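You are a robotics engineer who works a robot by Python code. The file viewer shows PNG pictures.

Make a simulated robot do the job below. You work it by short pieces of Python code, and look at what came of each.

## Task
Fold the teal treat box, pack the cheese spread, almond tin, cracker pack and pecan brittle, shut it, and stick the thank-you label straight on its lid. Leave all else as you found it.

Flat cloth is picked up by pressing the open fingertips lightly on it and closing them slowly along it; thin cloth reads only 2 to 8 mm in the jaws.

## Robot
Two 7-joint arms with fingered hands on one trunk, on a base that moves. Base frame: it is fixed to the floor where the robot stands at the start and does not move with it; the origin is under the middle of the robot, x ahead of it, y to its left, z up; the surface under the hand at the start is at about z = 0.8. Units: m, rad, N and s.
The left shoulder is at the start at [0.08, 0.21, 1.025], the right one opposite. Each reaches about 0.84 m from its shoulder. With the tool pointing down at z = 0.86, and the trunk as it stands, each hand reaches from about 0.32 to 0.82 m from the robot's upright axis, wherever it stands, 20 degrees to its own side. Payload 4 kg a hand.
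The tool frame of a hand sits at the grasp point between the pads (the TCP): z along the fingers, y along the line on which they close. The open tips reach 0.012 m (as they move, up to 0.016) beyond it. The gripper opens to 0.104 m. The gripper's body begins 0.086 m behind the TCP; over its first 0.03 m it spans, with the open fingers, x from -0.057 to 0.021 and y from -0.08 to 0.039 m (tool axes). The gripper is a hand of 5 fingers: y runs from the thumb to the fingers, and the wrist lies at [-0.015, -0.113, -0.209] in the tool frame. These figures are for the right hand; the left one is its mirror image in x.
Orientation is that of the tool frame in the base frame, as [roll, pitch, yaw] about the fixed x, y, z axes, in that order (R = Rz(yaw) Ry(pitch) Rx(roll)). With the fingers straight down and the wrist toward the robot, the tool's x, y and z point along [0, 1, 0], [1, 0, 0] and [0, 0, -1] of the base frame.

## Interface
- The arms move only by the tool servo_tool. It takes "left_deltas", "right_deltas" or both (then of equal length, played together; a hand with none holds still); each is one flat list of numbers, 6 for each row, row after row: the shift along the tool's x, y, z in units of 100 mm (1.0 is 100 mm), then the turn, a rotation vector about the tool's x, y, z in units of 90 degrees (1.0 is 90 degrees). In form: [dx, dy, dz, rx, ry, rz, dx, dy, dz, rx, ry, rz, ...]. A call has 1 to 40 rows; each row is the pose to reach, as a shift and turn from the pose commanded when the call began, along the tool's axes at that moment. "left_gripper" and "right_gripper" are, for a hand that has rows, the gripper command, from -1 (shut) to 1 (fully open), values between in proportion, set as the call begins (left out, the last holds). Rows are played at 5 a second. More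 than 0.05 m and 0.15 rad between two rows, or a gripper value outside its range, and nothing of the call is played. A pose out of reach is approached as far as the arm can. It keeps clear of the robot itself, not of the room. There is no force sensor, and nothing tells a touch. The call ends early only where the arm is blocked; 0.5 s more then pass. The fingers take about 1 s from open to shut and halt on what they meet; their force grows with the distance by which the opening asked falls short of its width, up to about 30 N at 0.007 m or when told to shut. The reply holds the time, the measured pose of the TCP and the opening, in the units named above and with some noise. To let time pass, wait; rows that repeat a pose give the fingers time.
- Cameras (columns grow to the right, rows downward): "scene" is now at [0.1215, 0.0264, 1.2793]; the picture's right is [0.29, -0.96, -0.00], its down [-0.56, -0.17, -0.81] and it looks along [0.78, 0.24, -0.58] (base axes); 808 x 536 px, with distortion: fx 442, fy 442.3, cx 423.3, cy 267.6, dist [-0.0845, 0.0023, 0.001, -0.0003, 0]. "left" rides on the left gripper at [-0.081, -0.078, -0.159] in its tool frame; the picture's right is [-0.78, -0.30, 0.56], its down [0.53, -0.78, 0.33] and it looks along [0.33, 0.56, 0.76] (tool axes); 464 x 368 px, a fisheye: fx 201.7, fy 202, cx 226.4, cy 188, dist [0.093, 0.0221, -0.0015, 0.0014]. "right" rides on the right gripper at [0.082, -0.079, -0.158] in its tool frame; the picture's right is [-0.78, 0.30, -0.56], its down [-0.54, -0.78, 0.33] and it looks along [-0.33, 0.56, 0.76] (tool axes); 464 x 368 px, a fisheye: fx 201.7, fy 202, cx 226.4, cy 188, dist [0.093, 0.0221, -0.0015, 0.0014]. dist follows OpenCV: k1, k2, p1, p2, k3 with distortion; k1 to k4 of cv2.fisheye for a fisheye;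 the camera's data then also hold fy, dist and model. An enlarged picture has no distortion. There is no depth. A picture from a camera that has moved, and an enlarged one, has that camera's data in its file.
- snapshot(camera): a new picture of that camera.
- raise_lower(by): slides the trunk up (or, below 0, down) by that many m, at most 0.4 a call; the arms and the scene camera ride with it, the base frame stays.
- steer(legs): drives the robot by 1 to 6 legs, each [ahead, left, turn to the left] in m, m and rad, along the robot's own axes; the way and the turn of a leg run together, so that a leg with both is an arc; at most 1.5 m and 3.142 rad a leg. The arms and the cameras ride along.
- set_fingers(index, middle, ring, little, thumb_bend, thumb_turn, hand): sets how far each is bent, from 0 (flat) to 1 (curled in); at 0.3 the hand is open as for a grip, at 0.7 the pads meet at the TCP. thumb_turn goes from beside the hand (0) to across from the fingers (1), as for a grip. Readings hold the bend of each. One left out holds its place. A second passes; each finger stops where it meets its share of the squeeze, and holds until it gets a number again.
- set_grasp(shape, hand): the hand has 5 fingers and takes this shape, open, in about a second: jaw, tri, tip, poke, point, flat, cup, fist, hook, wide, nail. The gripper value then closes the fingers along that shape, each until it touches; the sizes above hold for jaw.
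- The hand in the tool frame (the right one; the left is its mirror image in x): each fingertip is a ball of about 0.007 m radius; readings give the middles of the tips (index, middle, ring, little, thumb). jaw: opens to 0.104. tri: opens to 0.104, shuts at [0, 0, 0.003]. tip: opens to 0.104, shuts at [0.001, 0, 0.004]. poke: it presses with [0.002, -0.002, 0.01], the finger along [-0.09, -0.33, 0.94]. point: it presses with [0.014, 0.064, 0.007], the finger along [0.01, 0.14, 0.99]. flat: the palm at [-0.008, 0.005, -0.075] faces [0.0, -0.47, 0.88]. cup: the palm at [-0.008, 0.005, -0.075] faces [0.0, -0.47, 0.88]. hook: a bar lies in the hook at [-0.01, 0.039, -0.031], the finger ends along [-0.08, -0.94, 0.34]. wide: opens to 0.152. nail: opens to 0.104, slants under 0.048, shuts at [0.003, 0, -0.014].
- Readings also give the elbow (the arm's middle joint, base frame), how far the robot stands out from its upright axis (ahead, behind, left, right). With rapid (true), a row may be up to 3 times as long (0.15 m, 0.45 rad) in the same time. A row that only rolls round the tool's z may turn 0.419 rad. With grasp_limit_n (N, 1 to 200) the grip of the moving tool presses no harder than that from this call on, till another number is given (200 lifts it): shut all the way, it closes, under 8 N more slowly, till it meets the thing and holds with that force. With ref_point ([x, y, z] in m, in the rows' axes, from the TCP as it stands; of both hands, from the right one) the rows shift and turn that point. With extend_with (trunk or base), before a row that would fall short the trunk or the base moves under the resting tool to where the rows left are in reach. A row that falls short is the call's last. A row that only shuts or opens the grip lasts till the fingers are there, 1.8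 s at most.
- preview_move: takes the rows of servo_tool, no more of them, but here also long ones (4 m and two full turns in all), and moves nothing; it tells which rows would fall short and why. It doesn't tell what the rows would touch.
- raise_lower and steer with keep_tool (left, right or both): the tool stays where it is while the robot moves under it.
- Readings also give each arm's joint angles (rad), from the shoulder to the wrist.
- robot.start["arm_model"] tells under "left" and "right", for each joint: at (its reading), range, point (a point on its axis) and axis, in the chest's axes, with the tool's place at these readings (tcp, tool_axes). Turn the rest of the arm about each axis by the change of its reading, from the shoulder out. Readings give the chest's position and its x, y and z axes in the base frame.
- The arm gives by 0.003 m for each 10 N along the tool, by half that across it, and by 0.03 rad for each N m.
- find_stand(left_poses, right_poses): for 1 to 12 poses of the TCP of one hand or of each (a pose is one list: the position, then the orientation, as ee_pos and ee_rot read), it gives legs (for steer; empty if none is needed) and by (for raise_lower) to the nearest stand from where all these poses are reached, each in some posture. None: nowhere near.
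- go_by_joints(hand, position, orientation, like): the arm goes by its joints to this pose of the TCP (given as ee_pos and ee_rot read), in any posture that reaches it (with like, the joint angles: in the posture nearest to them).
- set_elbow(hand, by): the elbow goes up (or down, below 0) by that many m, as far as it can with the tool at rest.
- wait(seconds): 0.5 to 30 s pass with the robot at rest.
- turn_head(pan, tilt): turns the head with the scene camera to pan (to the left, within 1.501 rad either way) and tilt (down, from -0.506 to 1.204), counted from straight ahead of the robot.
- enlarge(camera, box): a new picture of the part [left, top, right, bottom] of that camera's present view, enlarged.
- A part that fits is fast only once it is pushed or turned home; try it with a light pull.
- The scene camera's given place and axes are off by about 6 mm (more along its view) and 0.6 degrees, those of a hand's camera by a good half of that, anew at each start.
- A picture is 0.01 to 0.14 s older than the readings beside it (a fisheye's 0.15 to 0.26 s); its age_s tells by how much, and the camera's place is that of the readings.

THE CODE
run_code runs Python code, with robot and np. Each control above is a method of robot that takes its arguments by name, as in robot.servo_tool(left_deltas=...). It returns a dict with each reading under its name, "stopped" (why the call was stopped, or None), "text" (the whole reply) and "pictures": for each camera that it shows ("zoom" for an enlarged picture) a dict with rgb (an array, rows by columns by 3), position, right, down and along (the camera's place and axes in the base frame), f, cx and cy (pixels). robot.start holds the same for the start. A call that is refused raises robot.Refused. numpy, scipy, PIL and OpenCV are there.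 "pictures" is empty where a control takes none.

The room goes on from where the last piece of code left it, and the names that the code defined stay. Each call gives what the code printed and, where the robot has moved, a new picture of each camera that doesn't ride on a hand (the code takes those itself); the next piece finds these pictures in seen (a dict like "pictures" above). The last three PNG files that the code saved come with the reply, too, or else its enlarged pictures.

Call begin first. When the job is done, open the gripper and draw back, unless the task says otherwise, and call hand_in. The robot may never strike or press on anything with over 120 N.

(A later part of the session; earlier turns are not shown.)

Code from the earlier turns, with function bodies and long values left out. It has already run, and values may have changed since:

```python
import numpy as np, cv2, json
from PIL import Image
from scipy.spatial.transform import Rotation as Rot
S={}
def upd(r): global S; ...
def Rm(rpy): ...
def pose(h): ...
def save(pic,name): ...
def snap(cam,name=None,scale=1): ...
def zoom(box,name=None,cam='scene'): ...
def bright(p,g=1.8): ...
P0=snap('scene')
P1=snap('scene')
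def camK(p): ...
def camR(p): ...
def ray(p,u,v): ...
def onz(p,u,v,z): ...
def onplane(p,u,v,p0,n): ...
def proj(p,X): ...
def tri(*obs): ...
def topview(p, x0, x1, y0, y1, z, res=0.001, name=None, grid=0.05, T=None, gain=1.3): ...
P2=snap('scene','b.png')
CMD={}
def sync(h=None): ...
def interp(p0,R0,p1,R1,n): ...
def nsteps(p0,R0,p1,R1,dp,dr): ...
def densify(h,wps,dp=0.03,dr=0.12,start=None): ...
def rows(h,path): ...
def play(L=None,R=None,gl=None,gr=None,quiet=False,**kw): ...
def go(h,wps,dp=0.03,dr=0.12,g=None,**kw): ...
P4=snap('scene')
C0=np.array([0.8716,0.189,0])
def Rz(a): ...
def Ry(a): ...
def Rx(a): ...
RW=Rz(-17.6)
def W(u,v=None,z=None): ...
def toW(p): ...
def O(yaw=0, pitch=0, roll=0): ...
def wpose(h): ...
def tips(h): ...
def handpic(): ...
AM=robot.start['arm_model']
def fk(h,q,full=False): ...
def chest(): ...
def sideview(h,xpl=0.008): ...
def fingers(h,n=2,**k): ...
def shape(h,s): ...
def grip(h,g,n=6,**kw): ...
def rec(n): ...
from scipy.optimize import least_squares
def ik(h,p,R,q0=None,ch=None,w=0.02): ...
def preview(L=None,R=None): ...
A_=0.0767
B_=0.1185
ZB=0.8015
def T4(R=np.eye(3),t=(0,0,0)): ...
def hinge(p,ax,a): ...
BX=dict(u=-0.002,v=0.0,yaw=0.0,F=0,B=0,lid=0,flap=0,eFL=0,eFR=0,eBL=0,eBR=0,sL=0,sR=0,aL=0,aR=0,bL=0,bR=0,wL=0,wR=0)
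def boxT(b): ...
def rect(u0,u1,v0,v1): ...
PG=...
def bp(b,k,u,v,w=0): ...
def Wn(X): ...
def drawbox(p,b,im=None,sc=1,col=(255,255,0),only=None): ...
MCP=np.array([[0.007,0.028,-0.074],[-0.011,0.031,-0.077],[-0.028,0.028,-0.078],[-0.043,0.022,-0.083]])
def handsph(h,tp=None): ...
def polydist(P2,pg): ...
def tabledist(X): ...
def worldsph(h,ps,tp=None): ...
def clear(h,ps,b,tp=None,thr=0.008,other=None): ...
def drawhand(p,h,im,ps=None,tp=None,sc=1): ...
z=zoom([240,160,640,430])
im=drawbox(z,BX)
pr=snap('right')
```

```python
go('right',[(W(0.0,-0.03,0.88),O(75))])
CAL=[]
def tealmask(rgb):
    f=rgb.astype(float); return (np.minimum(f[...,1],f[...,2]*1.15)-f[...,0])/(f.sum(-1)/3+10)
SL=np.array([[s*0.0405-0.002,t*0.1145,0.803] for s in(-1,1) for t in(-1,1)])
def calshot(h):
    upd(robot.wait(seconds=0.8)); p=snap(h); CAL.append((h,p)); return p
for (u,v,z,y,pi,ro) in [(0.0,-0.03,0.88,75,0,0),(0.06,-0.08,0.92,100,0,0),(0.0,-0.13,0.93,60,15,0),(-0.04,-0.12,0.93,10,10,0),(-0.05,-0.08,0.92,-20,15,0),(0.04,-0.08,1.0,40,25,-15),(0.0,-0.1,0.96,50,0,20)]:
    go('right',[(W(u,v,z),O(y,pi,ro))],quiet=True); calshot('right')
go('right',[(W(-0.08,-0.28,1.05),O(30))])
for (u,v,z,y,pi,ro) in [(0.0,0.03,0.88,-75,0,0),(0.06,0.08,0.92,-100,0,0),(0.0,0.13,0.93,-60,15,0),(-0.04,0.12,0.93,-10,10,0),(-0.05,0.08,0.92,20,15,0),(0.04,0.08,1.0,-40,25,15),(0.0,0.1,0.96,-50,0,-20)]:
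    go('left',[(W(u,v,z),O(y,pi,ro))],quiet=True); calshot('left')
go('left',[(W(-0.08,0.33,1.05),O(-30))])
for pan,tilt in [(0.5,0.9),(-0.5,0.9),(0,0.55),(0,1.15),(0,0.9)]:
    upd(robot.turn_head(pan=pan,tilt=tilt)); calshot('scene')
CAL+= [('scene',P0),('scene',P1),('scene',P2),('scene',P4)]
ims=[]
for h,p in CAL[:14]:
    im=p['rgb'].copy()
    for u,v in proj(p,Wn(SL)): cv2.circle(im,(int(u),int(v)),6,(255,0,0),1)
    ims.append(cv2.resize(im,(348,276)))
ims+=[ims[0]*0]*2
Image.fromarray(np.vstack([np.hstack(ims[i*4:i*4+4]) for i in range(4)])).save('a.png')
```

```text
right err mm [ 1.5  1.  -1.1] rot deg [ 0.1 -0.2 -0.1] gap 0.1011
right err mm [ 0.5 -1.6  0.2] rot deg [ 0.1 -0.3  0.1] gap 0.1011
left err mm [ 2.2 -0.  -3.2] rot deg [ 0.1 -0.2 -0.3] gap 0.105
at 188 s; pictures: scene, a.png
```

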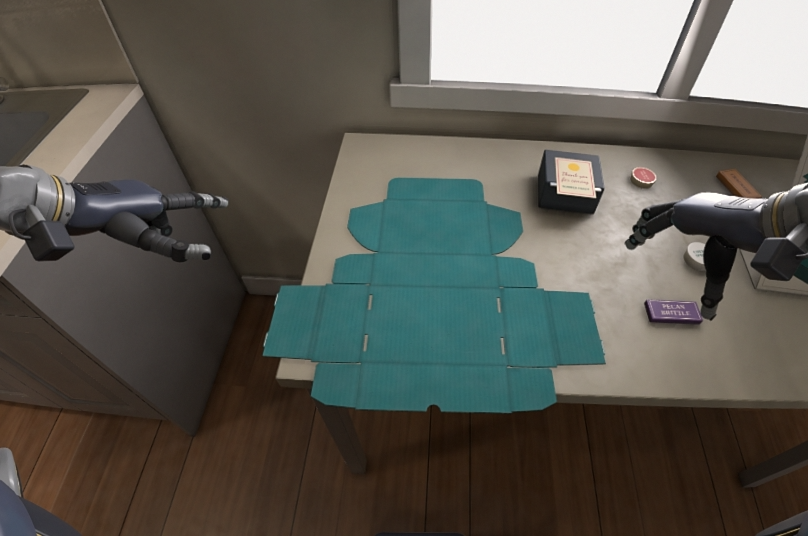

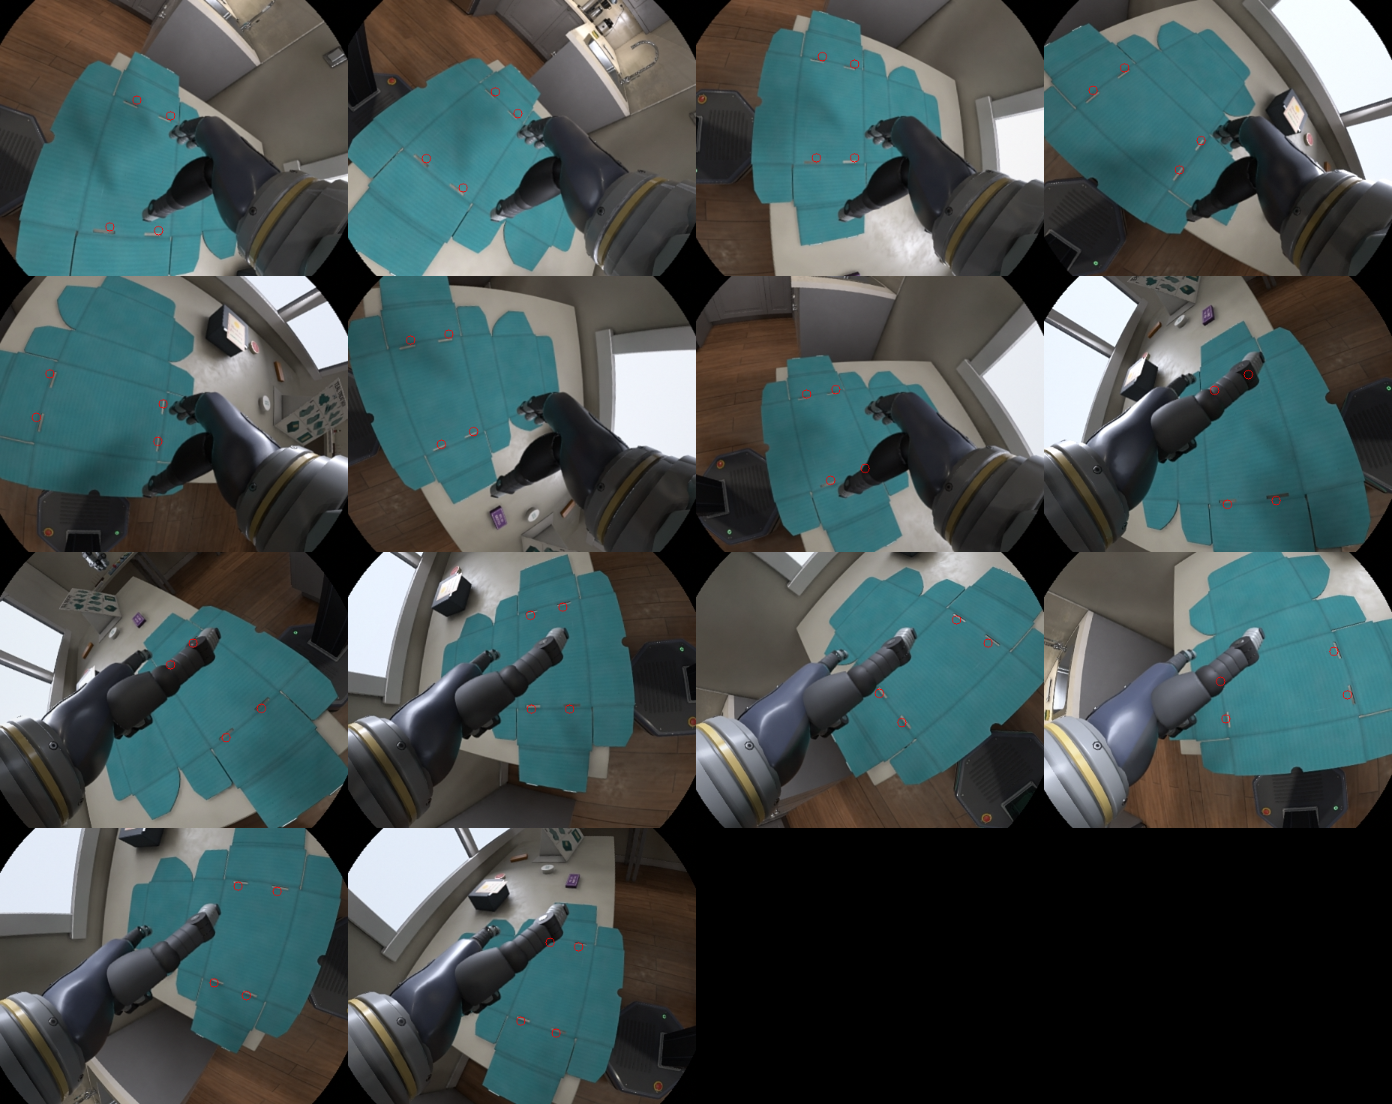

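```python
def patch(p,c,hu,hv,res=0.0005):
    us=np.arange(hu,-hu-1e-9,-res); vs=np.arange(hv,-hv-1e-9,-res); V,U=np.meshgrid(vs,us)
    X=np.stack([U.ravel()+c[0],V.ravel()+c[1],np.full(U.size,c[2])],1)
    uv=proj(p,Wn(X)).astype(np.float32).reshape(U.shape+(2,))
    return cv2.remap(p['rgb'],uv[...,0],uv[...,1],cv2.INTER_CUBIC),us,vs
OBS=[];tiles=[]
for n,(h,p) in enumerate(CAL):
    row=[]
    for j,c in enumerate(SL):
        im,us,vs=patch(p,c,0.04,0.025); f=im.astype(np.float32)
        red=f[...,0]-0.3*f[...,1]; red=red-np.median(red)
        tpl=np.zeros((91,31),np.float32); tpl[15:76,11:20]=1; tpl=cv2.GaussianBlur(tpl,(0,0),2)
        m=cv2.matchTemplate(red.astype(np.float32),tpl,cv2.TM_CCOEFF_NORMED); _,mx,_,loc=cv2.minMaxLoc(m)
        X=np.array([c[0]+us[loc[1]+45],c[1]+vs[loc[0]+15],c[2]])
        im=np.ascontiguousarray(im)
        if mx>0.75:
            OBS.append((n,j,proj(p,Wn(X))[0])); cv2.circle(im,(loc[0]+15,loc[1]+45),3,(255,0,0),-1)
        row.append(im)
    tiles.append(np.vstack(row))
Image.fromarray(cv2.resize(np.hstack(tiles),None,fx=0.6,fy=0.6)).save('a.png'); print(len(OBS))
def corr(p,x):
    q=dict(p); R=camR(p); q['position']=np.array(p['position'])+R@x[:3]; R2=R@Rot.from_rotvec(x[3:]).as_matrix()
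    q['right'],q['down'],q['along']=R2.T; return q
names=['left','right','scene']
def resid(x):
    out=[]; pts=np.c_[x[18:26].reshape(4,2),np.full(4,0.8032)]
    for n,j,uv in OBS:
        h,p=CAL[n]; k=names.index(h); out+=list((proj(corr(p,x[6*k:6*k+6]),Wn(pts[j]))[0]-uv)/0.6)
    for k,s in enumerate([0.55,0.55,1]): out+=list(x[6*k:6*k+3]/(0.005*s))+list(x[6*k+3:6*k+6]/(0.008*s))
    return np.array(out)
sol=least_squares(resid,np.r_[np.zeros(18),SL[:,:2].ravel()],loss='soft_l1',x_scale=0.003)
x=sol.x; print(x[:18].reshape(3,6)); print(x[18:].reshape(4,2)); e=resid(x)[:2*len(OBS)].reshape(-1,2)*0.6
for n in range(len(CAL)): print(n,CAL[n][0],[e[i].round(1).tolist() for i,o in enumerate(OBS) if o[0]==n])
```

```text
83
[[ 0.0019  0.0016  0.0027  0.0005 -0.0009 -0.0015]
 [ 0.0088 -0.001  -0.005   0.0041 -0.0009  0.0013]
 [ 0.0038  0.001  -0.0018 -0.0007  0.002  -0.0064]]
[[-0.0448 -0.1209]
 [-0.0466  0.1077]
 [ 0.036  -0.12  ]
 [ 0.0338  0.1083]]
0 right [[0.2, -0.5], [1.0, -0.6], [0.2, -0.6], [0.6, -0.5]]
1 right [[0.4, 0.9], [-0.3, 0.2], [-0.1, 0.6], [0.3, 0.4]]
2 right [[0.3, 0.3], [0.5, 0.2], [0.4, 0.0], [0.4, 0.4]]
3 right [[-0.4, -0.6], [-0.2, -1.0], [-0.3, -0.5], [-0.5, -0.6]]
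4 right [[-1.5, 0.4], [-2.8, 0.2], [-1.4, 0.2], [-2.7, 0.1]]
5 right [[0.4, 0.6], [0.2, 0.4], [0.5, 0.3], [0.1, 0.4]]
6 right [[-1.3, -0.1], [0.1, -0.8], [0.4, -0.9]]
7 left [[-0.1, -0.1], [0.5, -0.4]]
8 left [[-1.7, -0.6], [-0.9, -1.1]]
9 left [[-0.4, -0.4], [-0.1, -0.6], [-0.1, -0.4], [0.1, -0.2]]
10 left [[0.1, 0.2], [0.6, 0.2], [0.3, 0.2], [0.4, 0.0]]
11 left [[1.5, 1.7], [0.6, 0.9], [1.3, 0.5]]
12 left [[-0.9, -0.2], [-0.7, -0.2], [-0.6, 0.1], [-0.7, -0.2]]
13 left [[0.0, 0.4], [0.3, 0.4], [-0.0, 0.6]]
14 scene [[0.2, -0.1], [-0.1, -0.0], [0.0, -0.1], [-0.1, 0.1]]
15 scene [[0.2, -0.0], [-0.0, -0.0], [0.1, -0.0], [0.1, 0.1]]
16 scene [[0.2, -0.2], [0.0, -0.2]]
17 scene [[-0.1, 0.2], [-0.2, 0.2], [-0.1, 0.3], [-0.1, 0.2]]
18 scene [[0.1, 0.1], [-0.2, -0.0], [0.0, -0.0], [-0.1, 0.2]]
19 scene [[-0.1, -0.7], [-0.1, -0.5], [-0.4, -0.4], [0.1, -0.5]]
20 scene [[0.0, 0.0], [0.1, 0.0], [-0.1, 0.2], [0.0, 0.1]]
21 scene [[0.0, -0.3], [0.0, -0.1], [-0.0, -0.2], [-0.1, -0.2]]
22 scene [[0.3, 0.3], [0.1, 0.2], [0.3, 0.4], [0.1, 0.5]]
at 188 s; pictures: a.png
```

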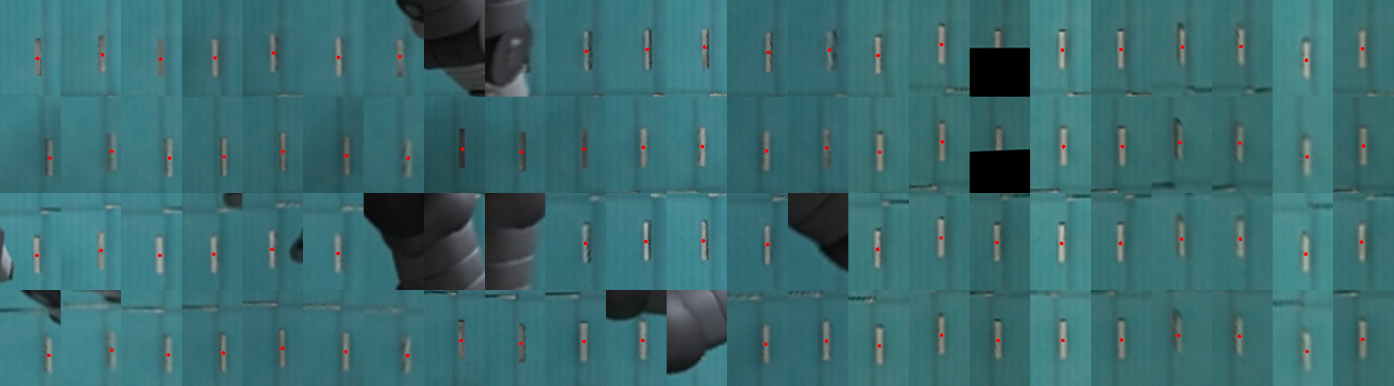

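```python
CX={n:x[6*k:6*k+6].copy() for k,n in enumerate(names)}
def snap(cam,name=None,scale=1):
    p=corr(robot.snapshot(camera=cam)['pictures'][cam],CX[cam])
    if name: Image.fromarray(cv2.resize(bright(p,1.4),None,fx=scale,fy=scale,interpolation=cv2.INTER_CUBIC)).save(name)
    return p
def zoom(box,name=None,cam='scene',gain=1.4):
    p=robot.enlarge(camera=cam,box=[int(b) for b in box])['pictures']['zoom']
    if cam=='scene': p=corr(p,CX[cam])
    else:
        p0=robot.snapshot(camera=cam)['pictures'][cam]; p1=corr(p0,CX[cam]); D=camR(p1)@camR(p0).T
        p=dict(p); p['position']=p1['position']; p['right'],p['down'],p['along']=(D@camR(p)).T
    if name: Image.fromarray(bright(p,gain)).save(name)
    return p
def zat(X,half=0.2,name=None,cam='scene',gain=1.4):
    p=snap(cam); Xw=W(X); c=proj(p,Xw)[0]; hw=half*p['f']/np.linalg.norm(Xw-p['position']); Hh,Ww=p['rgb'].shape[:2]; hh=hw*Hh/Ww
    hw=min(hw,Ww/2);hh=min(hh,Hh/2); c[0]=np.clip(c[0],hw,Ww-hw); c[1]=np.clip(c[1],hh,Hh-hh)
    return zoom([c[0]-hw,c[1]-hh,c[0]+hw,c[1]+hh],name,cam,gain)
BX.update(u=-0.0054,v=-0.0062,yaw=0.45)
def marktips(p,im,hs=('left','right'),sc=1):
    for h in hs:
        X=Wn(tips(h))
        for (u,v),q in zip(proj(p,X),X): cv2.circle(im,(int(round(u*sc)),int(round(v*sc))),int(0.007*p['f']*sc/np.linalg.norm(q-p['position'])),(255,0,0),1,cv2.LINE_AA)
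    return im
go('right',[(W(0.0,-0.06,0.86),O(60))]); go('left',[(W(-0.04,0.16,0.86),O(-50))]); upd(robot.wait(seconds=0.8))
z=zat((0,0.02,0.83),0.2); Image.fromarray(marktips(z,drawbox(z,BX))).save('a.png')
z=zoom([120,60,360,260],cam='right'); Image.fromarray(marktips(z,drawbox(z,BX))).save('b.png')
z=zoom([110,60,350,260],cam='left'); Image.fromarray(marktips(z,drawbox(z,BX))).save('c.png')
```

```text
right err mm [-1.8 -1.8 -0.1] rot deg [-0.  -0.1 -0.1] gap 0.1011
left err mm [ 1.3  2.1 -3.8] rot deg [ 0.  -0.1 -0.1] gap 0.105
at 193 s; pictures: scene, a.png, b.png, c.png
```

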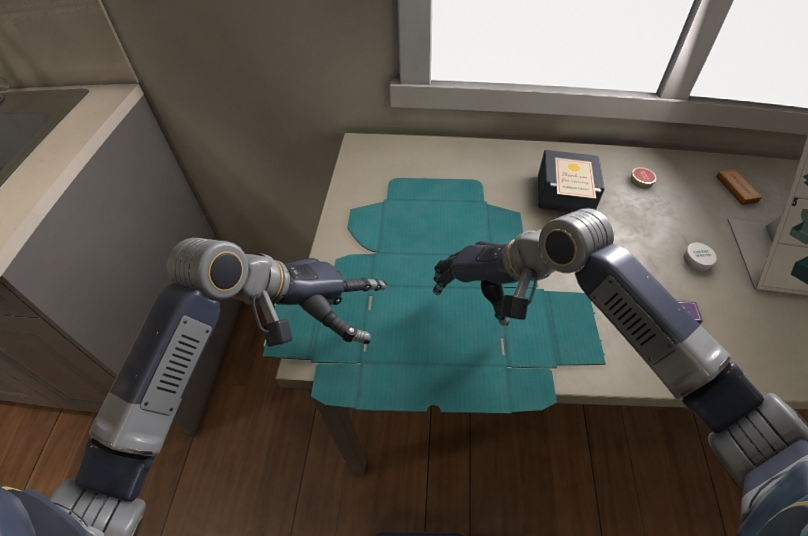

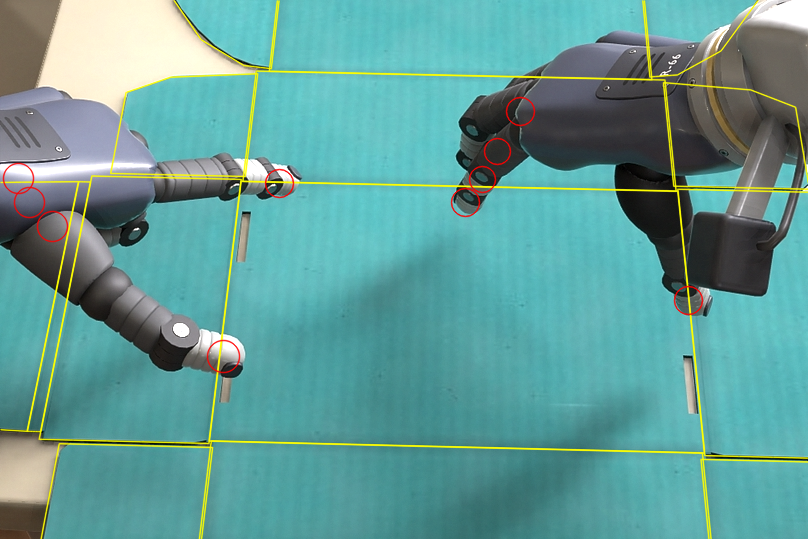

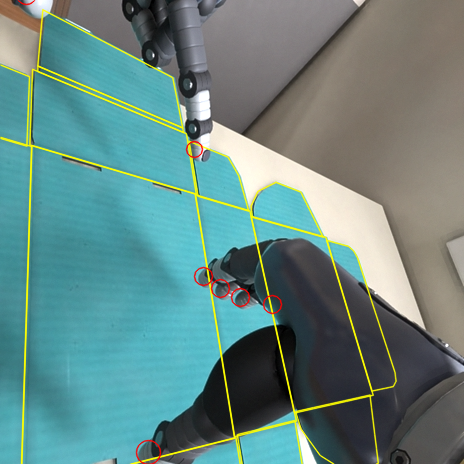

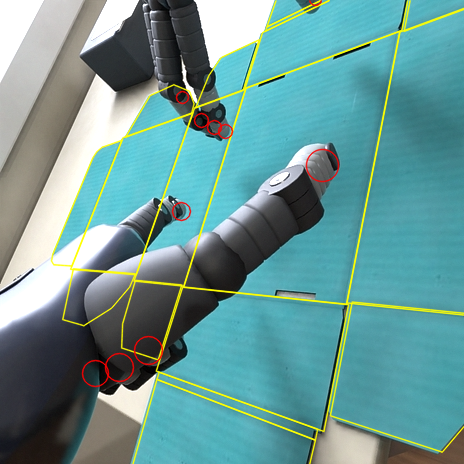

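```python
def tp(off,X,R): return (W(X)-R@np.array(off),R)
def wb(b=None,**k): d=dict(b or BX); d.update(k); return d
go('left',[(W(-0.1,0.22,0.92),O(-45))])
fingers('left',2,thumb_bend=1.0,thumb_turn=0); print(S['left_fingertips'])
IL=np.array([-0.0115,0.096,-0.0245]); IR=IL*[-1,1,1]
go('right',[(W(0.0,-0.04,0.85),O(80)),(W(0.0,-0.04,0.82),O(80))]); go('right',[(W(0.0,-0.04,0.810),O(80))],dp=0.005)
def check(h,items,tpz=None,other=True,thr=0.006):
    o='right' if h=='left' else 'left'; oth=worldsph(o,CMD[o]) if other is True else other; q=None
    for lab,ps,b in items:
        q,e,pts=ik(h,ps[0],ps[1],q); print(lab,'ik %.3f'%e,q.round(1),'elb',toW(pts[3]).round(2),clear(h,ps,b,tpz,thr,oth))
def fw(th,r=0.064,v=0.04): 
    return tp(IL,bp(wb(F=th),'F',-A_-r,v,-0.0095),O(-40,np.interp(th,[0,60,130],[-25,-20,5])))
check('left',[(th,fw(th),wb(F=max(th,0))) for th in (-6,0,30,60,90,120,135)])
```

```text
left err mm [ 0.8  0.5 -2.3] rot deg [ 0.1 -0.2 -0.2] gap 0.105
[[-0.0119, 0.096, -0.0252], [0.0103, -0.0075, -0.0573], [0.0235, -0.0103, -0.0632], [0.0353, -0.0084, -0.0666], [-0.0308, 0.037, -0.0388]]
right err mm [-1.5 -1.  -0.1] rot deg [ 0.2 -0.2  0. ] gap 0.1011
right err mm [-0.5 -0.2  2.7] rot deg [ 0.8 -0.7  0.1] gap 0.1001
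-6 ik 0.000 [ 0.8 -0.6 -0.2  1.7  1.1 -1.1 -1.9] elb [-0.57  0.08  0.99] {'i-F': -4}
0 ik 0.000 [ 0.6 -0.6 -0.2  1.7  1.2 -1.  -1.8] elb [-0.59  0.11  0.99] {'i-F': -7}
30 ik 0.000 [ 0.5 -0.6 -0.2  1.9  1.  -0.9 -1.6] elb [-0.6   0.13  0.99] {'i-F': -1}
60 ik 0.000 [ 0.4 -0.6 -0.2  2.   0.9 -1.  -1.4] elb [-0.59  0.14  0.98] {'i-F': 1}
90 ik 0.000 [ 0.5 -0.4 -0.4  2.   0.5 -1.2 -0.9] elb [-0.55  0.17  0.95] {'i-F': 1}
120 ik 0.000 [ 0.6 -0.1 -0.7  2.   0.3 -1.4 -0.6] elb [-0.47  0.21  0.93] {'i-F': 2}
135 ik 0.000 [ 0.7  0.1 -0.9  1.9  0.3 -1.5 -0.5] elb [-0.44  0.23  0.93] {'i-F': 2}
at 200 s; pictures: scene
```

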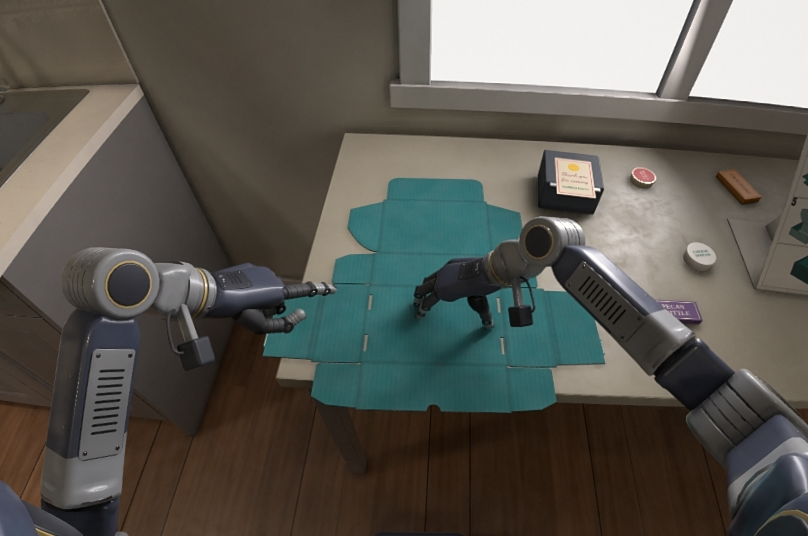

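```python
def fw(th,r=0.064,v=0.05): 
    return tp(IL,bp(wb(F=th),'F',-A_-r,v,-0.0095),O(-52,np.interp(th,[0,60,130],[-20,-15,5])))
R0=fw(-10)[1]
app=[tp(IL,(-0.19,0.09,0.90),R0),tp(IL,(-0.18,0.08,0.782),R0),fw(-10)]
path=densify('left',app+[fw(t) for t in range(0,131,10)])
print(preview(L=path))
check('left',[(i,a,BX) for i,a in enumerate(app)]+[(th,fw(th),wb(F=max(th,0))) for th in (0,30,60,90,120,135)])
```

```text
every row is in reach
left fingertips at the last pose, as now bent (base frame): [[0.839, 0.246, 0.856], [0.825, 0.347, 0.897], [0.837, 0.354, 0.903], [0.849, 0.357, 0.907], [0.809, 0.297, 0.872]]
0 ik 0.000 [ 1.  -0.5 -0.2  2.1  0.9 -1.8 -1.6] elb [-0.52  0.08  0.97] {}
1 ik 0.000 [ 0.8 -0.4 -0.1  1.7  1.  -1.4 -1.9] elb [-0.54  0.11  0.96] {}
2 ik 0.000 [ 0.6 -0.4 -0.2  1.6  1.  -1.2 -1.7] elb [-0.54  0.13  0.96] {'m-F': 6, 'i-F': -7, 'l-eFL': -9, 'palm-eFL': -8, 'r-eFL': -3}
0 ik 0.000 [ 0.6 -0.4 -0.2  1.7  1.  -1.2 -1.7] elb [-0.55  0.14  0.96] {'i-F': -8, 'l-eFL': -5, 'palm-eFL': 3, 'r-eFL': 0}
30 ik 0.000 [ 0.6 -0.4 -0.2  1.8  0.9 -1.3 -1.5] elb [-0.55  0.14  0.96] {'i-F': -5, 'l-eFL': -1, 'palm-eFL': 5}
60 ik 0.000 [ 0.6 -0.3 -0.3  1.9  0.8 -1.3 -1.4] elb [-0.54  0.15  0.95] {'i-F': 1, 'l-eFL': 6}
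90 ik 0.000 [ 0.6 -0.2 -0.5  2.   0.6 -1.4 -1.1] elb [-0.49  0.18  0.93] {'i-F': 1}
120 ik 0.000 [ 0.7  0.1 -0.8  1.9  0.5 -1.5 -0.8] elb [-0.43  0.24  0.93] {'i-F': 2}
135 ik 0.000 [ 0.8  0.2 -1.   1.8  0.6 -1.5 -0.7] elb [-0.41  0.27  0.93] {'i-F': 2}
at 200 s; pictures: scene
```

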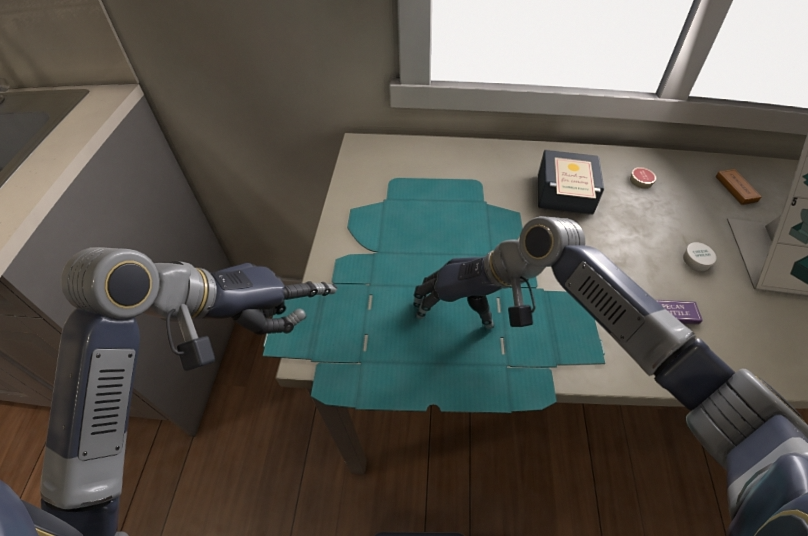

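```python
def fw(th,r=0.064,v=0.035): 
    return tp(IL,bp(wb(F=th),'F',-A_-r,v,-0.0095),O(-30,np.interp(th,[0,60,130],[-20,-15,5])))
R0=fw(-10)[1]
app=[tp(IL,(-0.19,0.07,0.90),R0),tp(IL,(-0.18,0.05,0.782),R0),fw(-10)]
path=densify('left',app+[fw(t) for t in range(0,131,10)])
t=preview(L=path); print(t)
check('left',[(i,a,BX) for i,a in enumerate(app)]+[(th,fw(th),wb(F=max(th,0))) for th in (0,30,60,90,120,135)])
if t.startswith('every'):
    go('left',app[:2]); print(S['left_joint angles'],toW(S['left_elbow'])); print(tips('left')[0])
    z=zat((-0.08,0.02,0.83),0.25); Image.fromarray(marktips(z,drawbox(z,BX))).save('a.png')
```

```text
every row is in reach
left fingertips at the last pose, as now bent (base frame): [[0.835, 0.231, 0.856], [0.784, 0.32, 0.896], [0.793, 0.331, 0.903], [0.802, 0.338, 0.907], [0.787, 0.267, 0.872]]
0 ik 0.000 [ 0.7 -1.  -0.1  2.2  1.  -1.1 -1.7] elb [-0.63  0.04  1.08] {}
1 ik 0.000 [ 0.5 -0.8 -0.1  1.8  1.2 -0.8 -1.9] elb [-0.63  0.09  1.03] {}
2 ik 0.000 [ 0.4 -0.7 -0.2  1.7  1.1 -0.6 -1.6] elb [-0.63  0.14  1.01] {'i-F': -2}
0 ik 0.000 [ 0.3 -0.7 -0.2  1.8  1.1 -0.5 -1.5] elb [-0.64  0.16  1.01] {'i-F': -8}
30 ik 0.000 [ 0.2 -0.7 -0.2  2.   0.7 -0.6 -1.1] elb [-0.64  0.17  1.01] {'i-F': -2}
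60 ik 0.000 [ 0.3 -0.7 -0.3  2.1  0.5 -0.7 -0.9] elb [-0.63  0.16  1.  ] {'i-F': 1}
90 ik 0.000 [ 0.4 -0.4 -0.5  2.1  0.2 -1.1 -0.6] elb [-0.57  0.17  0.96] {'i-F': 1}
120 ik 0.000 [ 0.5 -0.1 -0.7  2.   0.1 -1.3 -0.3] elb [-0.49  0.2   0.93] {'i-F': 2}
135 ik 0.000 [ 0.6 -0.  -0.9  2.   0.1 -1.4 -0.3] elb [-0.46  0.22  0.93] {'i-F': 2}
left err mm [ 2.2 -1.  -2.9] rot deg [ 0.4 -0.2 -0.1] gap 0.0472
[1.34, -0.895, -0.173, 1.785, 0.873, -1.299, -2.199] [-0.4856 -0.0239  1.0507]
[-0.1781  0.049   0.7794]
at 204 s; pictures: scene, a.png
```

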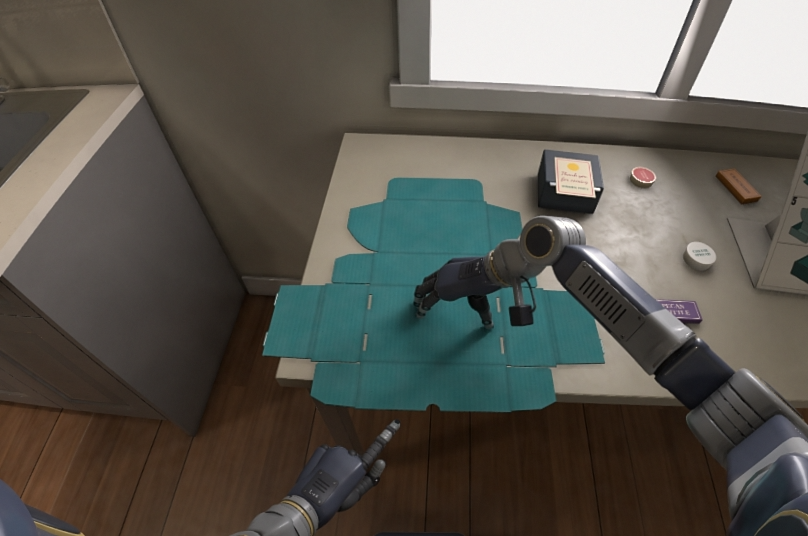

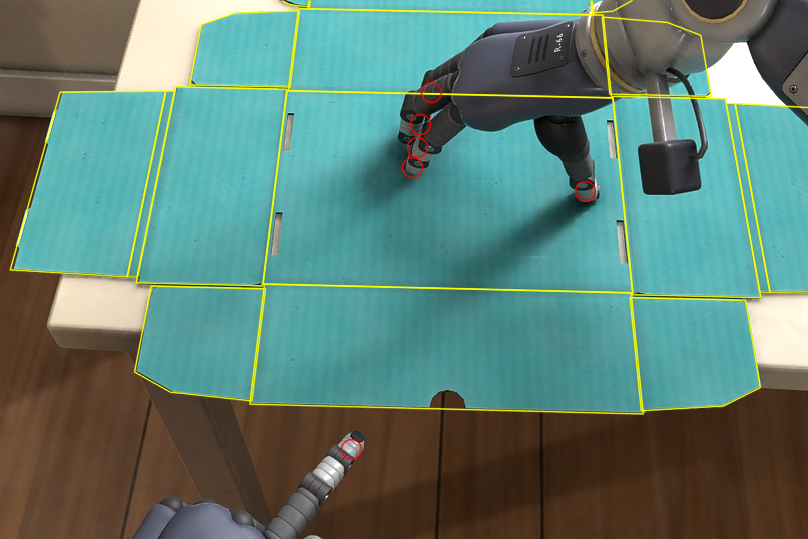

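```python
go('left',[fw(-10)],dp=0.01)
go('left',[fw(t) for t in range(-5,91,5)],dp=0.01)
print(S['left_bend'],tips('left')[0])
z=zat((-0.05,0.0,0.83),0.25); Image.fromarray(marktips(z,drawbox(z,wb(F=90)))).save('a.png')
p,R=CMD['left']; go('left',[(p+RW@[-0.07,0.02,0.0],R)],dp=0.01); upd(robot.wait(seconds=1))
z=zat((-0.05,0.0,0.83),0.25); Image.fromarray(marktips(z,drawbox(z,wb(F=60)))).save('b.png'); ZL=z
snap('right','c.png',2)
```

```text
left err mm [ 2.3  2.3 -2.6] rot deg [ 0.4 -0.  -0.2] gap 0.0472
left err mm [ 1.5  0.5 -2.5] rot deg [ 0.1 -0.1 -0.7] gap 0.0496
[0.0, 1.0, 1.0, 1.0, 1.0, 0.81] [-0.0946  0.0178  0.8703]
left err mm [ 0.   2.4 -1.8] rot deg [ 0.  -0.4 -0.1] gap 0.0473
at 219 s; pictures: scene, a.png, b.png, c.png
```

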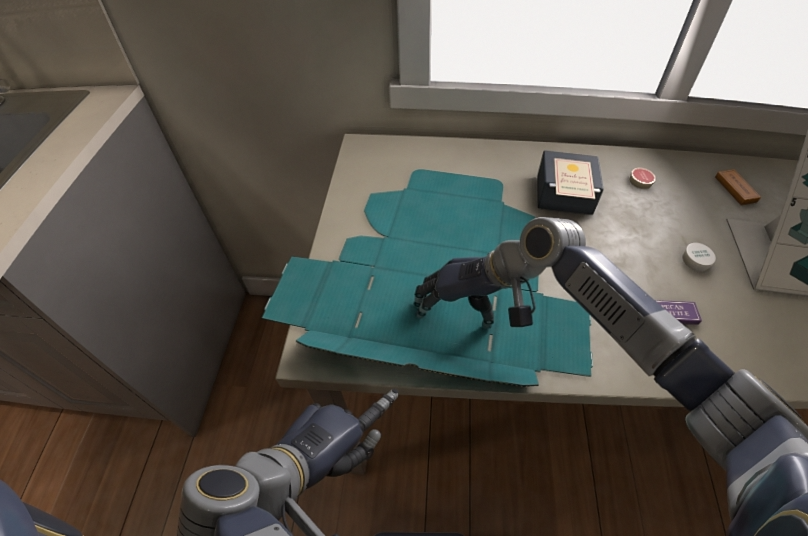

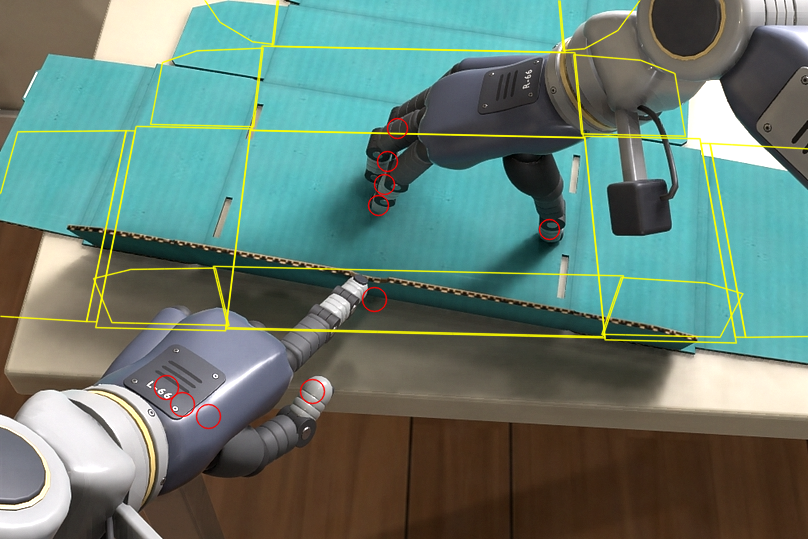

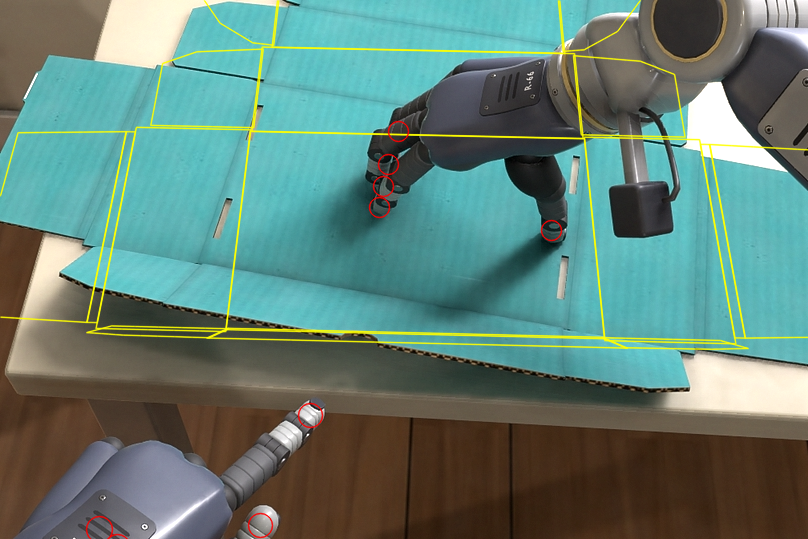

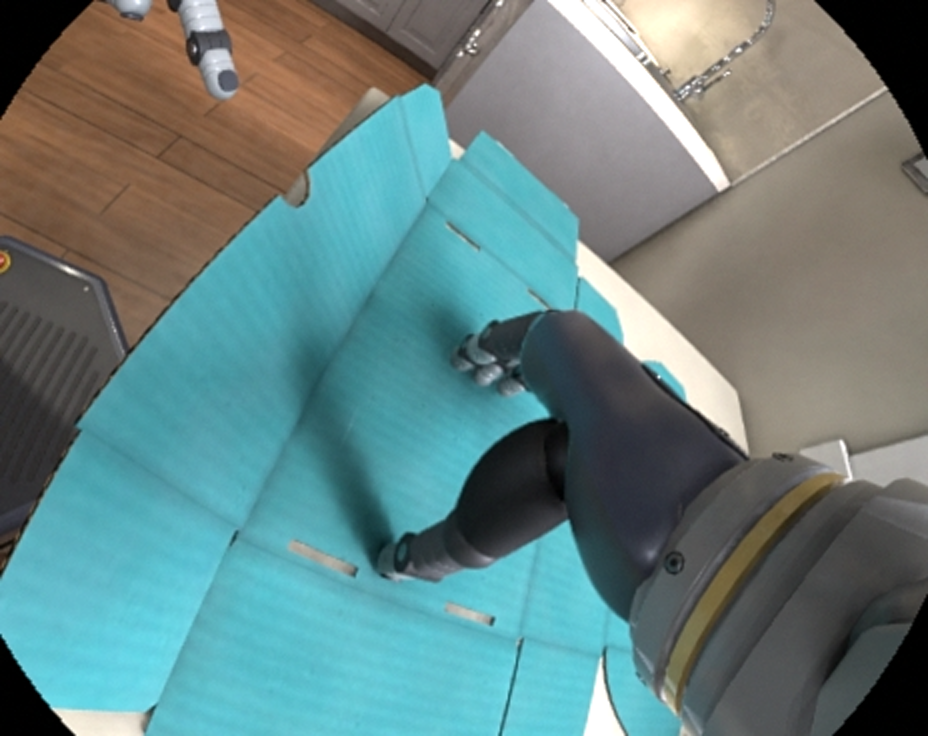

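```python
def fit(obs,free,b0=None,pr=True,prior=None):
    b0=dict(b0 or BX); b0.setdefault('z',ZB)
    sc=np.array([0.001 if k in('u','v','z') else 1 for k in free])
    def mk(x): return wb(b0,**{k:float(v) for k,v in zip(free,x*sc)})
    def f(x):
        b=mk(x); T=boxT(b); out=[]
        for p,k,pt,uv in obs:
            pt=np.array(pt,float)
            if pt.ndim==1:
                X=(T[k]@np.r_[pt[:2],pt[2] if len(pt)>2 else 0.0015,1])[:3]; out+=list(proj(p,Wn(X))[0]-uv)
            else:
                X=np.array([(T[k]@np.r_[q[:2],q[2] if len(q)>2 else 0.0015,1])[:3] for q in pt]); X=np.linspace(X[0],X[1],12); U=proj(p,Wn(X))
                i=min(10,np.linalg.norm((U[1:]+U[:-1])/2-uv,axis=1).argmin()); d=U[i+1]-U[i]; d/=np.linalg.norm(d); out.append(d[0]*(uv[1]-U[i][1])-d[1]*(uv[0]-U[i][0]))
        return np.array(out)
    x0=np.array([b0[k] for k in free])/sc
    s=least_squares(lambda x:np.r_[f(x),(x-x0)*0.01],x0,loss='soft_l1',f_scale=2); b=mk(s.x)
    if pr: print({k:round(b[k],4) for k in free},'res',f(s.x).round(0))
    return b
sFL,sFR,sBL,sBR=(-0.0404,0.1143),(-0.0404,-0.1143),(0.0404,0.1143),(0.0404,-0.1143)
BX=fit([(ZL,'base',sFL,(222,219)),(ZL,'base',sFR,(563,277)),(ZL,'base',sBR,(574,174)),(ZL,'eFL',(-0.137,0.19),(60,273)),(ZL,'eFR',(-0.137,-0.19),(689,388)),(ZL,'bL',(0.071,0.283),(47,55))],['u','v','yaw','F'],wb(F=60))
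print(tips('right'),pose('right')[0]-CMD['right'][0])
Image.fromarray(drawbox(ZL,BX)).save('a.png')
```

```text
{'u': 0.0194, 'v': 0.0043, 'yaw': -9.2208, 'F': 42.2771} res [ 0. -1. -0. -0.  0.  1. -2.  0.  1. -0. -0. -0.]
[[ 0.0052  0.0185  0.8104]
 [ 0.0226  0.0168  0.8097]
 [ 0.0378  0.014   0.8147]
 [ 0.0523  0.0073  0.8335]
 [-0.009  -0.0952  0.8111]] [ 0.0007 -0.0001  0.0028]
at 219 s; pictures: a.png
```

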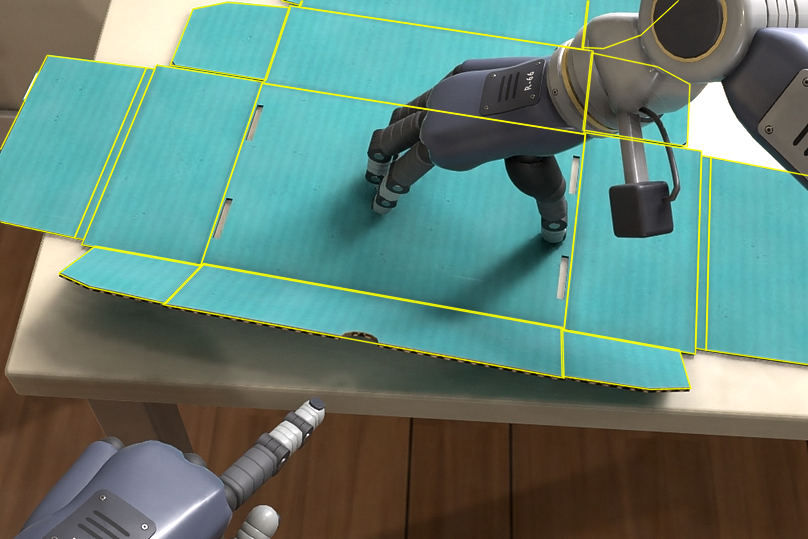

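```python
go('left',[tp(IL,(-0.16,0.2,1.0),O(-35,0))])
def carry(ps,b0,b1):
    T0=T4(Rz(b0['yaw']),(b0['u'],b0['v'],0)); T1=T4(Rz(b1['yaw']),(b1['u'],b1['v'],0)); D=T1@np.linalg.inv(T0)
    p=toW(ps[0]); return W(D[:3,:3]@p+D[:3,3]),RW@D[:3,:3]@RW.T@ps[1]
BT=wb(u=-0.005,v=0.092,yaw=0)
go('right',[carry(CMD['right'],BX,BT)],dp=0.006,dr=0.02)
z=zat((0.08,0.09,0.83),0.36); Image.fromarray(marktips(z,drawbox(z,BT))).save('a.png'); ZL=z
```

```text
left err mm [ -9.3 -27.1 -28.9] rot deg [-0.8 -1.   1. ] gap 0.048
right err mm [ 2.5 -1.6  3.9] rot deg [ 0.9 -0.6 -0.4] gap 0.0948
at 229 s; pictures: scene, a.png
```

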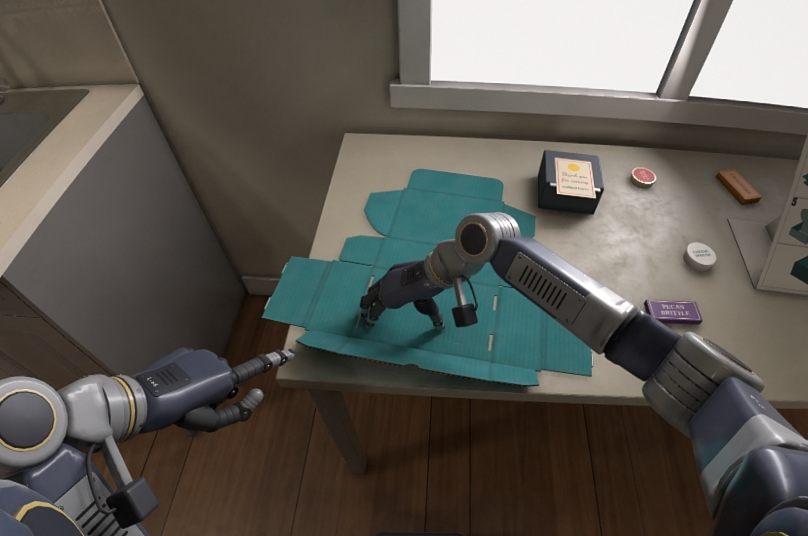

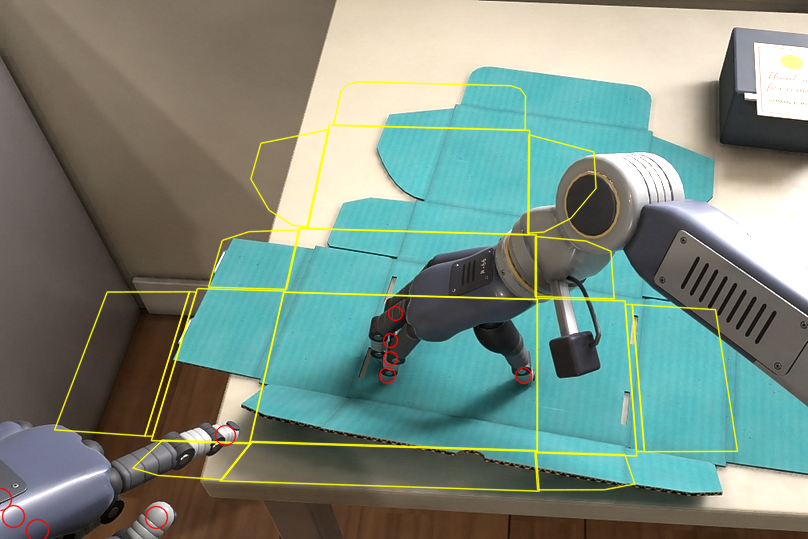

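```python
upd(robot.wait(seconds=0.5)); print('left err',pose('left')[0]-CMD['left'][0],S['left_joint angles'])
go('right',[(CMD['right'][0]+[0,0,0.06],CMD['right'][1])])
go('left',[tp(IL,(-0.10,0.33,1.0),O(-35,10))])
go('right',[(W(0.03,-0.06,0.87),O(80,-8))])
shape('right','flat'); upd(robot.wait(seconds=1.5)); print(S['right_fingertips'])
MR=np.array([-0.0106,0.1063,-0.019]); ML=MR*[-1,1,1]
go('right',[tp(MR,(0.075,0.0,0.83),O(80,-8))])
for z in np.arange(0.816,0.795,-0.003):
    go('right',[tp(MR,(0.075,0.0,z),O(80,-8))],quiet=True); upd(robot.wait(seconds=0.5))
    p,R=pose('right'); t=tips('right'); er=np.degrees(Rot.from_matrix(R@CMD['right'][1].T).as_rotvec())
    print(round(z,3),(p-CMD['right'][0])[2].round(4),t[:,2],er.round(1),S['right_bend'])
z=zat((0.08,0.0,0.83),0.25); Image.fromarray(marktips(z,drawbox(z,BX))).save('a.png'); ZL=z
```

```text
left err [-0.0092 -0.0268 -0.029 ] [0.628, -0.117, 0.073, 2.454, 0.735, -2.012, -0.887]
right err mm [2.6 1.5 1.1] rot deg [ 0.2 -0.1 -0.2] gap 0.0948
left err mm [-10.2 -25.2 -28. ] rot deg [-0.9 -1.   1.2] gap 0.047
right err mm [2.  0.4 2.6] rot deg [ 0.3 -0.  -0.2] gap 0.0948
[[0.011, 0.0942, -0.0212], [-0.011, 0.1031, -0.0149], [-0.032, 0.0972, -0.024], [-0.0558, 0.074, -0.0331], [0.0405, 0.0554, -0.047]]
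right err mm [6.2 1.4 1.3] rot deg [ 0.2 -0.1 -0.1] gap 0.0001
0.816 0.0003 [0.8172 0.8083 0.8204 0.8268 0.8371] [ 0.2 -0.1 -0.1] [0.01, 0.03, 0.01, 0.02, 0.7, 0.0]
0.813 0.0002 [0.8141 0.8099 0.8173 0.8237 0.834 ] [ 0.2 -0.1 -0.1] [0.01, 0.0, 0.01, 0.01, 0.7, 0.0]
0.81 0.0014 [0.8129 0.81   0.8153 0.8217 0.8322] [ 0.2 -0.  -0.1] [0.01, 0.0, 0.01, 0.01, 0.7, 0.0]
0.807 -0.0004 [0.8083 0.8079 0.8108 0.8195 0.8275] [ 0.3 -0.2 -0.2] [0.0, 0.0, 0.01, 0.0, 0.7, 0.0]
0.804 0.0027 [0.8118 0.8082 0.8112 0.8198 0.8277] [ 0.4 -0.3 -0.2] [0.0, 0.0, 0.01, 0.0, 0.7, 0.0]
0.801 0.0027 [0.8094 0.8082 0.8088 0.8173 0.825 ] [ 0.7 -0.5 -0.1] [0.0, 0.0, 0.0, 0.0, 0.7, 0.0]
0.798 0.0047 [0.8095 0.8083 0.8089 0.8172 0.8243] [ 1.1 -0.9 -0.3] [0.0, 0.0, 0.0, 0.0, 0.7, 0.0]
at 251 s; pictures: scene, a.png
```

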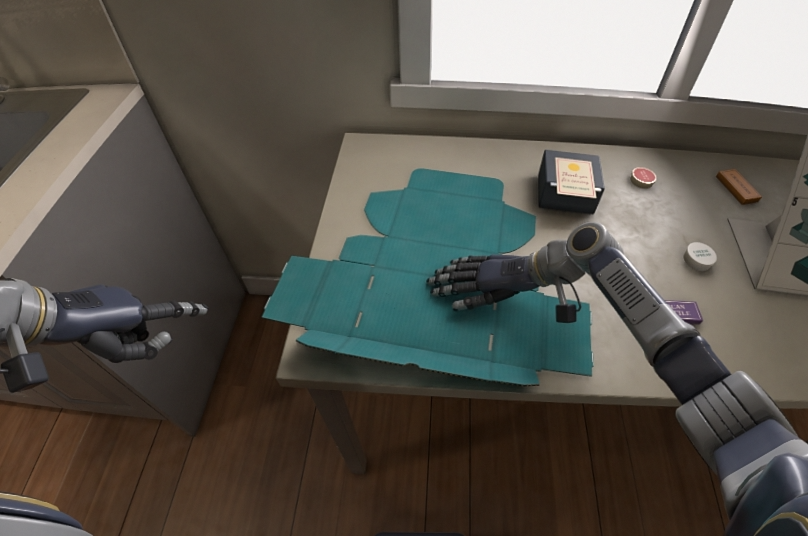

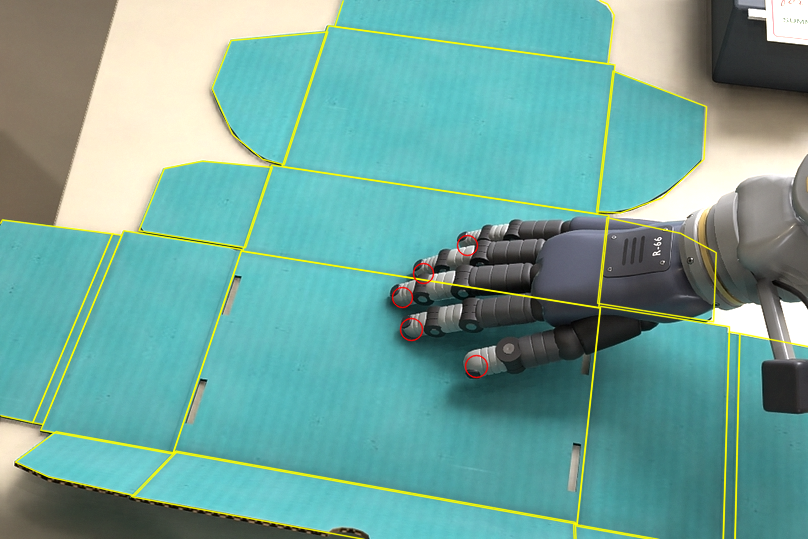

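```python
STD=('time_s','left_','right_','chest','head','stands','trunk travel','robot x','left joints allow','right joints allow')
def extra(r): return [l for l in r['text'].split('\n') if l.strip() and not any(l.startswith(x) for x in STD)]
def play(L=None,R=None,gl=None,gr=None,quiet=False,**kw):
    paths={k:list(v) for k,v in (('left',L),('right',R)) if v}
    n=max(len(v) for v in paths.values())
    for k in paths: paths[k]+= [paths[k][-1]]*(n-len(paths[k]))
    i=0
    while i<n:
        j=min(n,i+40)
        for k in paths:
            for m in range(i,j):
                if np.linalg.norm(Rot.from_matrix(CMD[k][1].T@paths[k][m][1]).as_rotvec())>2.8: j=max(i+1,m);break
        a=dict(kw)
        for k in paths: a[k+'_deltas']=rows(k,paths[k][i:j])
        if i==0:
            if gl is not None: a['left_gripper']=gl
            if gr is not None: a['right_gripper']=gr
        r=upd(robot.servo_tool(**a)); ex=extra(r)
        for k in paths: CMD[k]=paths[k][j-1]
        if ex: print('MSG',ex)
        if r['stopped'] or any('short' in l or 'reach' in l for l in ex):
            print('STOPPED',r['stopped'])
            for k in paths: print(k,'off',(RW.T@(pose(k)[0]-CMD[k][0])*1000).round(1)); sync(k)
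            raise RuntimeError('stopped')
        i=j
    if not quiet:
        for k in paths:
            p,Q=pose(k); e=RW.T@(p-CMD[k][0]); er=RW.T@Rot.from_matrix(Q@CMD[k][1].T).as_rotvec()
            print(k,'err mm',(e*1000).round(1),'rot deg',np.degrees(er).round(1),'gap',S[k+'_finger_gap'])
    return True
def rel(h,du,dv,dz,dp=0.01,**kw):
    p,R=CMD[h]; return go(h,[(p+RW@np.array([du,dv,dz]),R)],dp=dp,**kw)
sync('left')
rel('right',0,0.03,0,dp=0.005)
z=zat((0.08,0.0,0.83),0.25); Image.fromarray(marktips(z,drawbox(z,BX))).save('a.png'); ZL=z
```

```text
right err mm [2.3 1.2 5.5] rot deg [ 2.  -0.8 -0.6] gap 0.0959
at 253 s; pictures: scene, a.png
```

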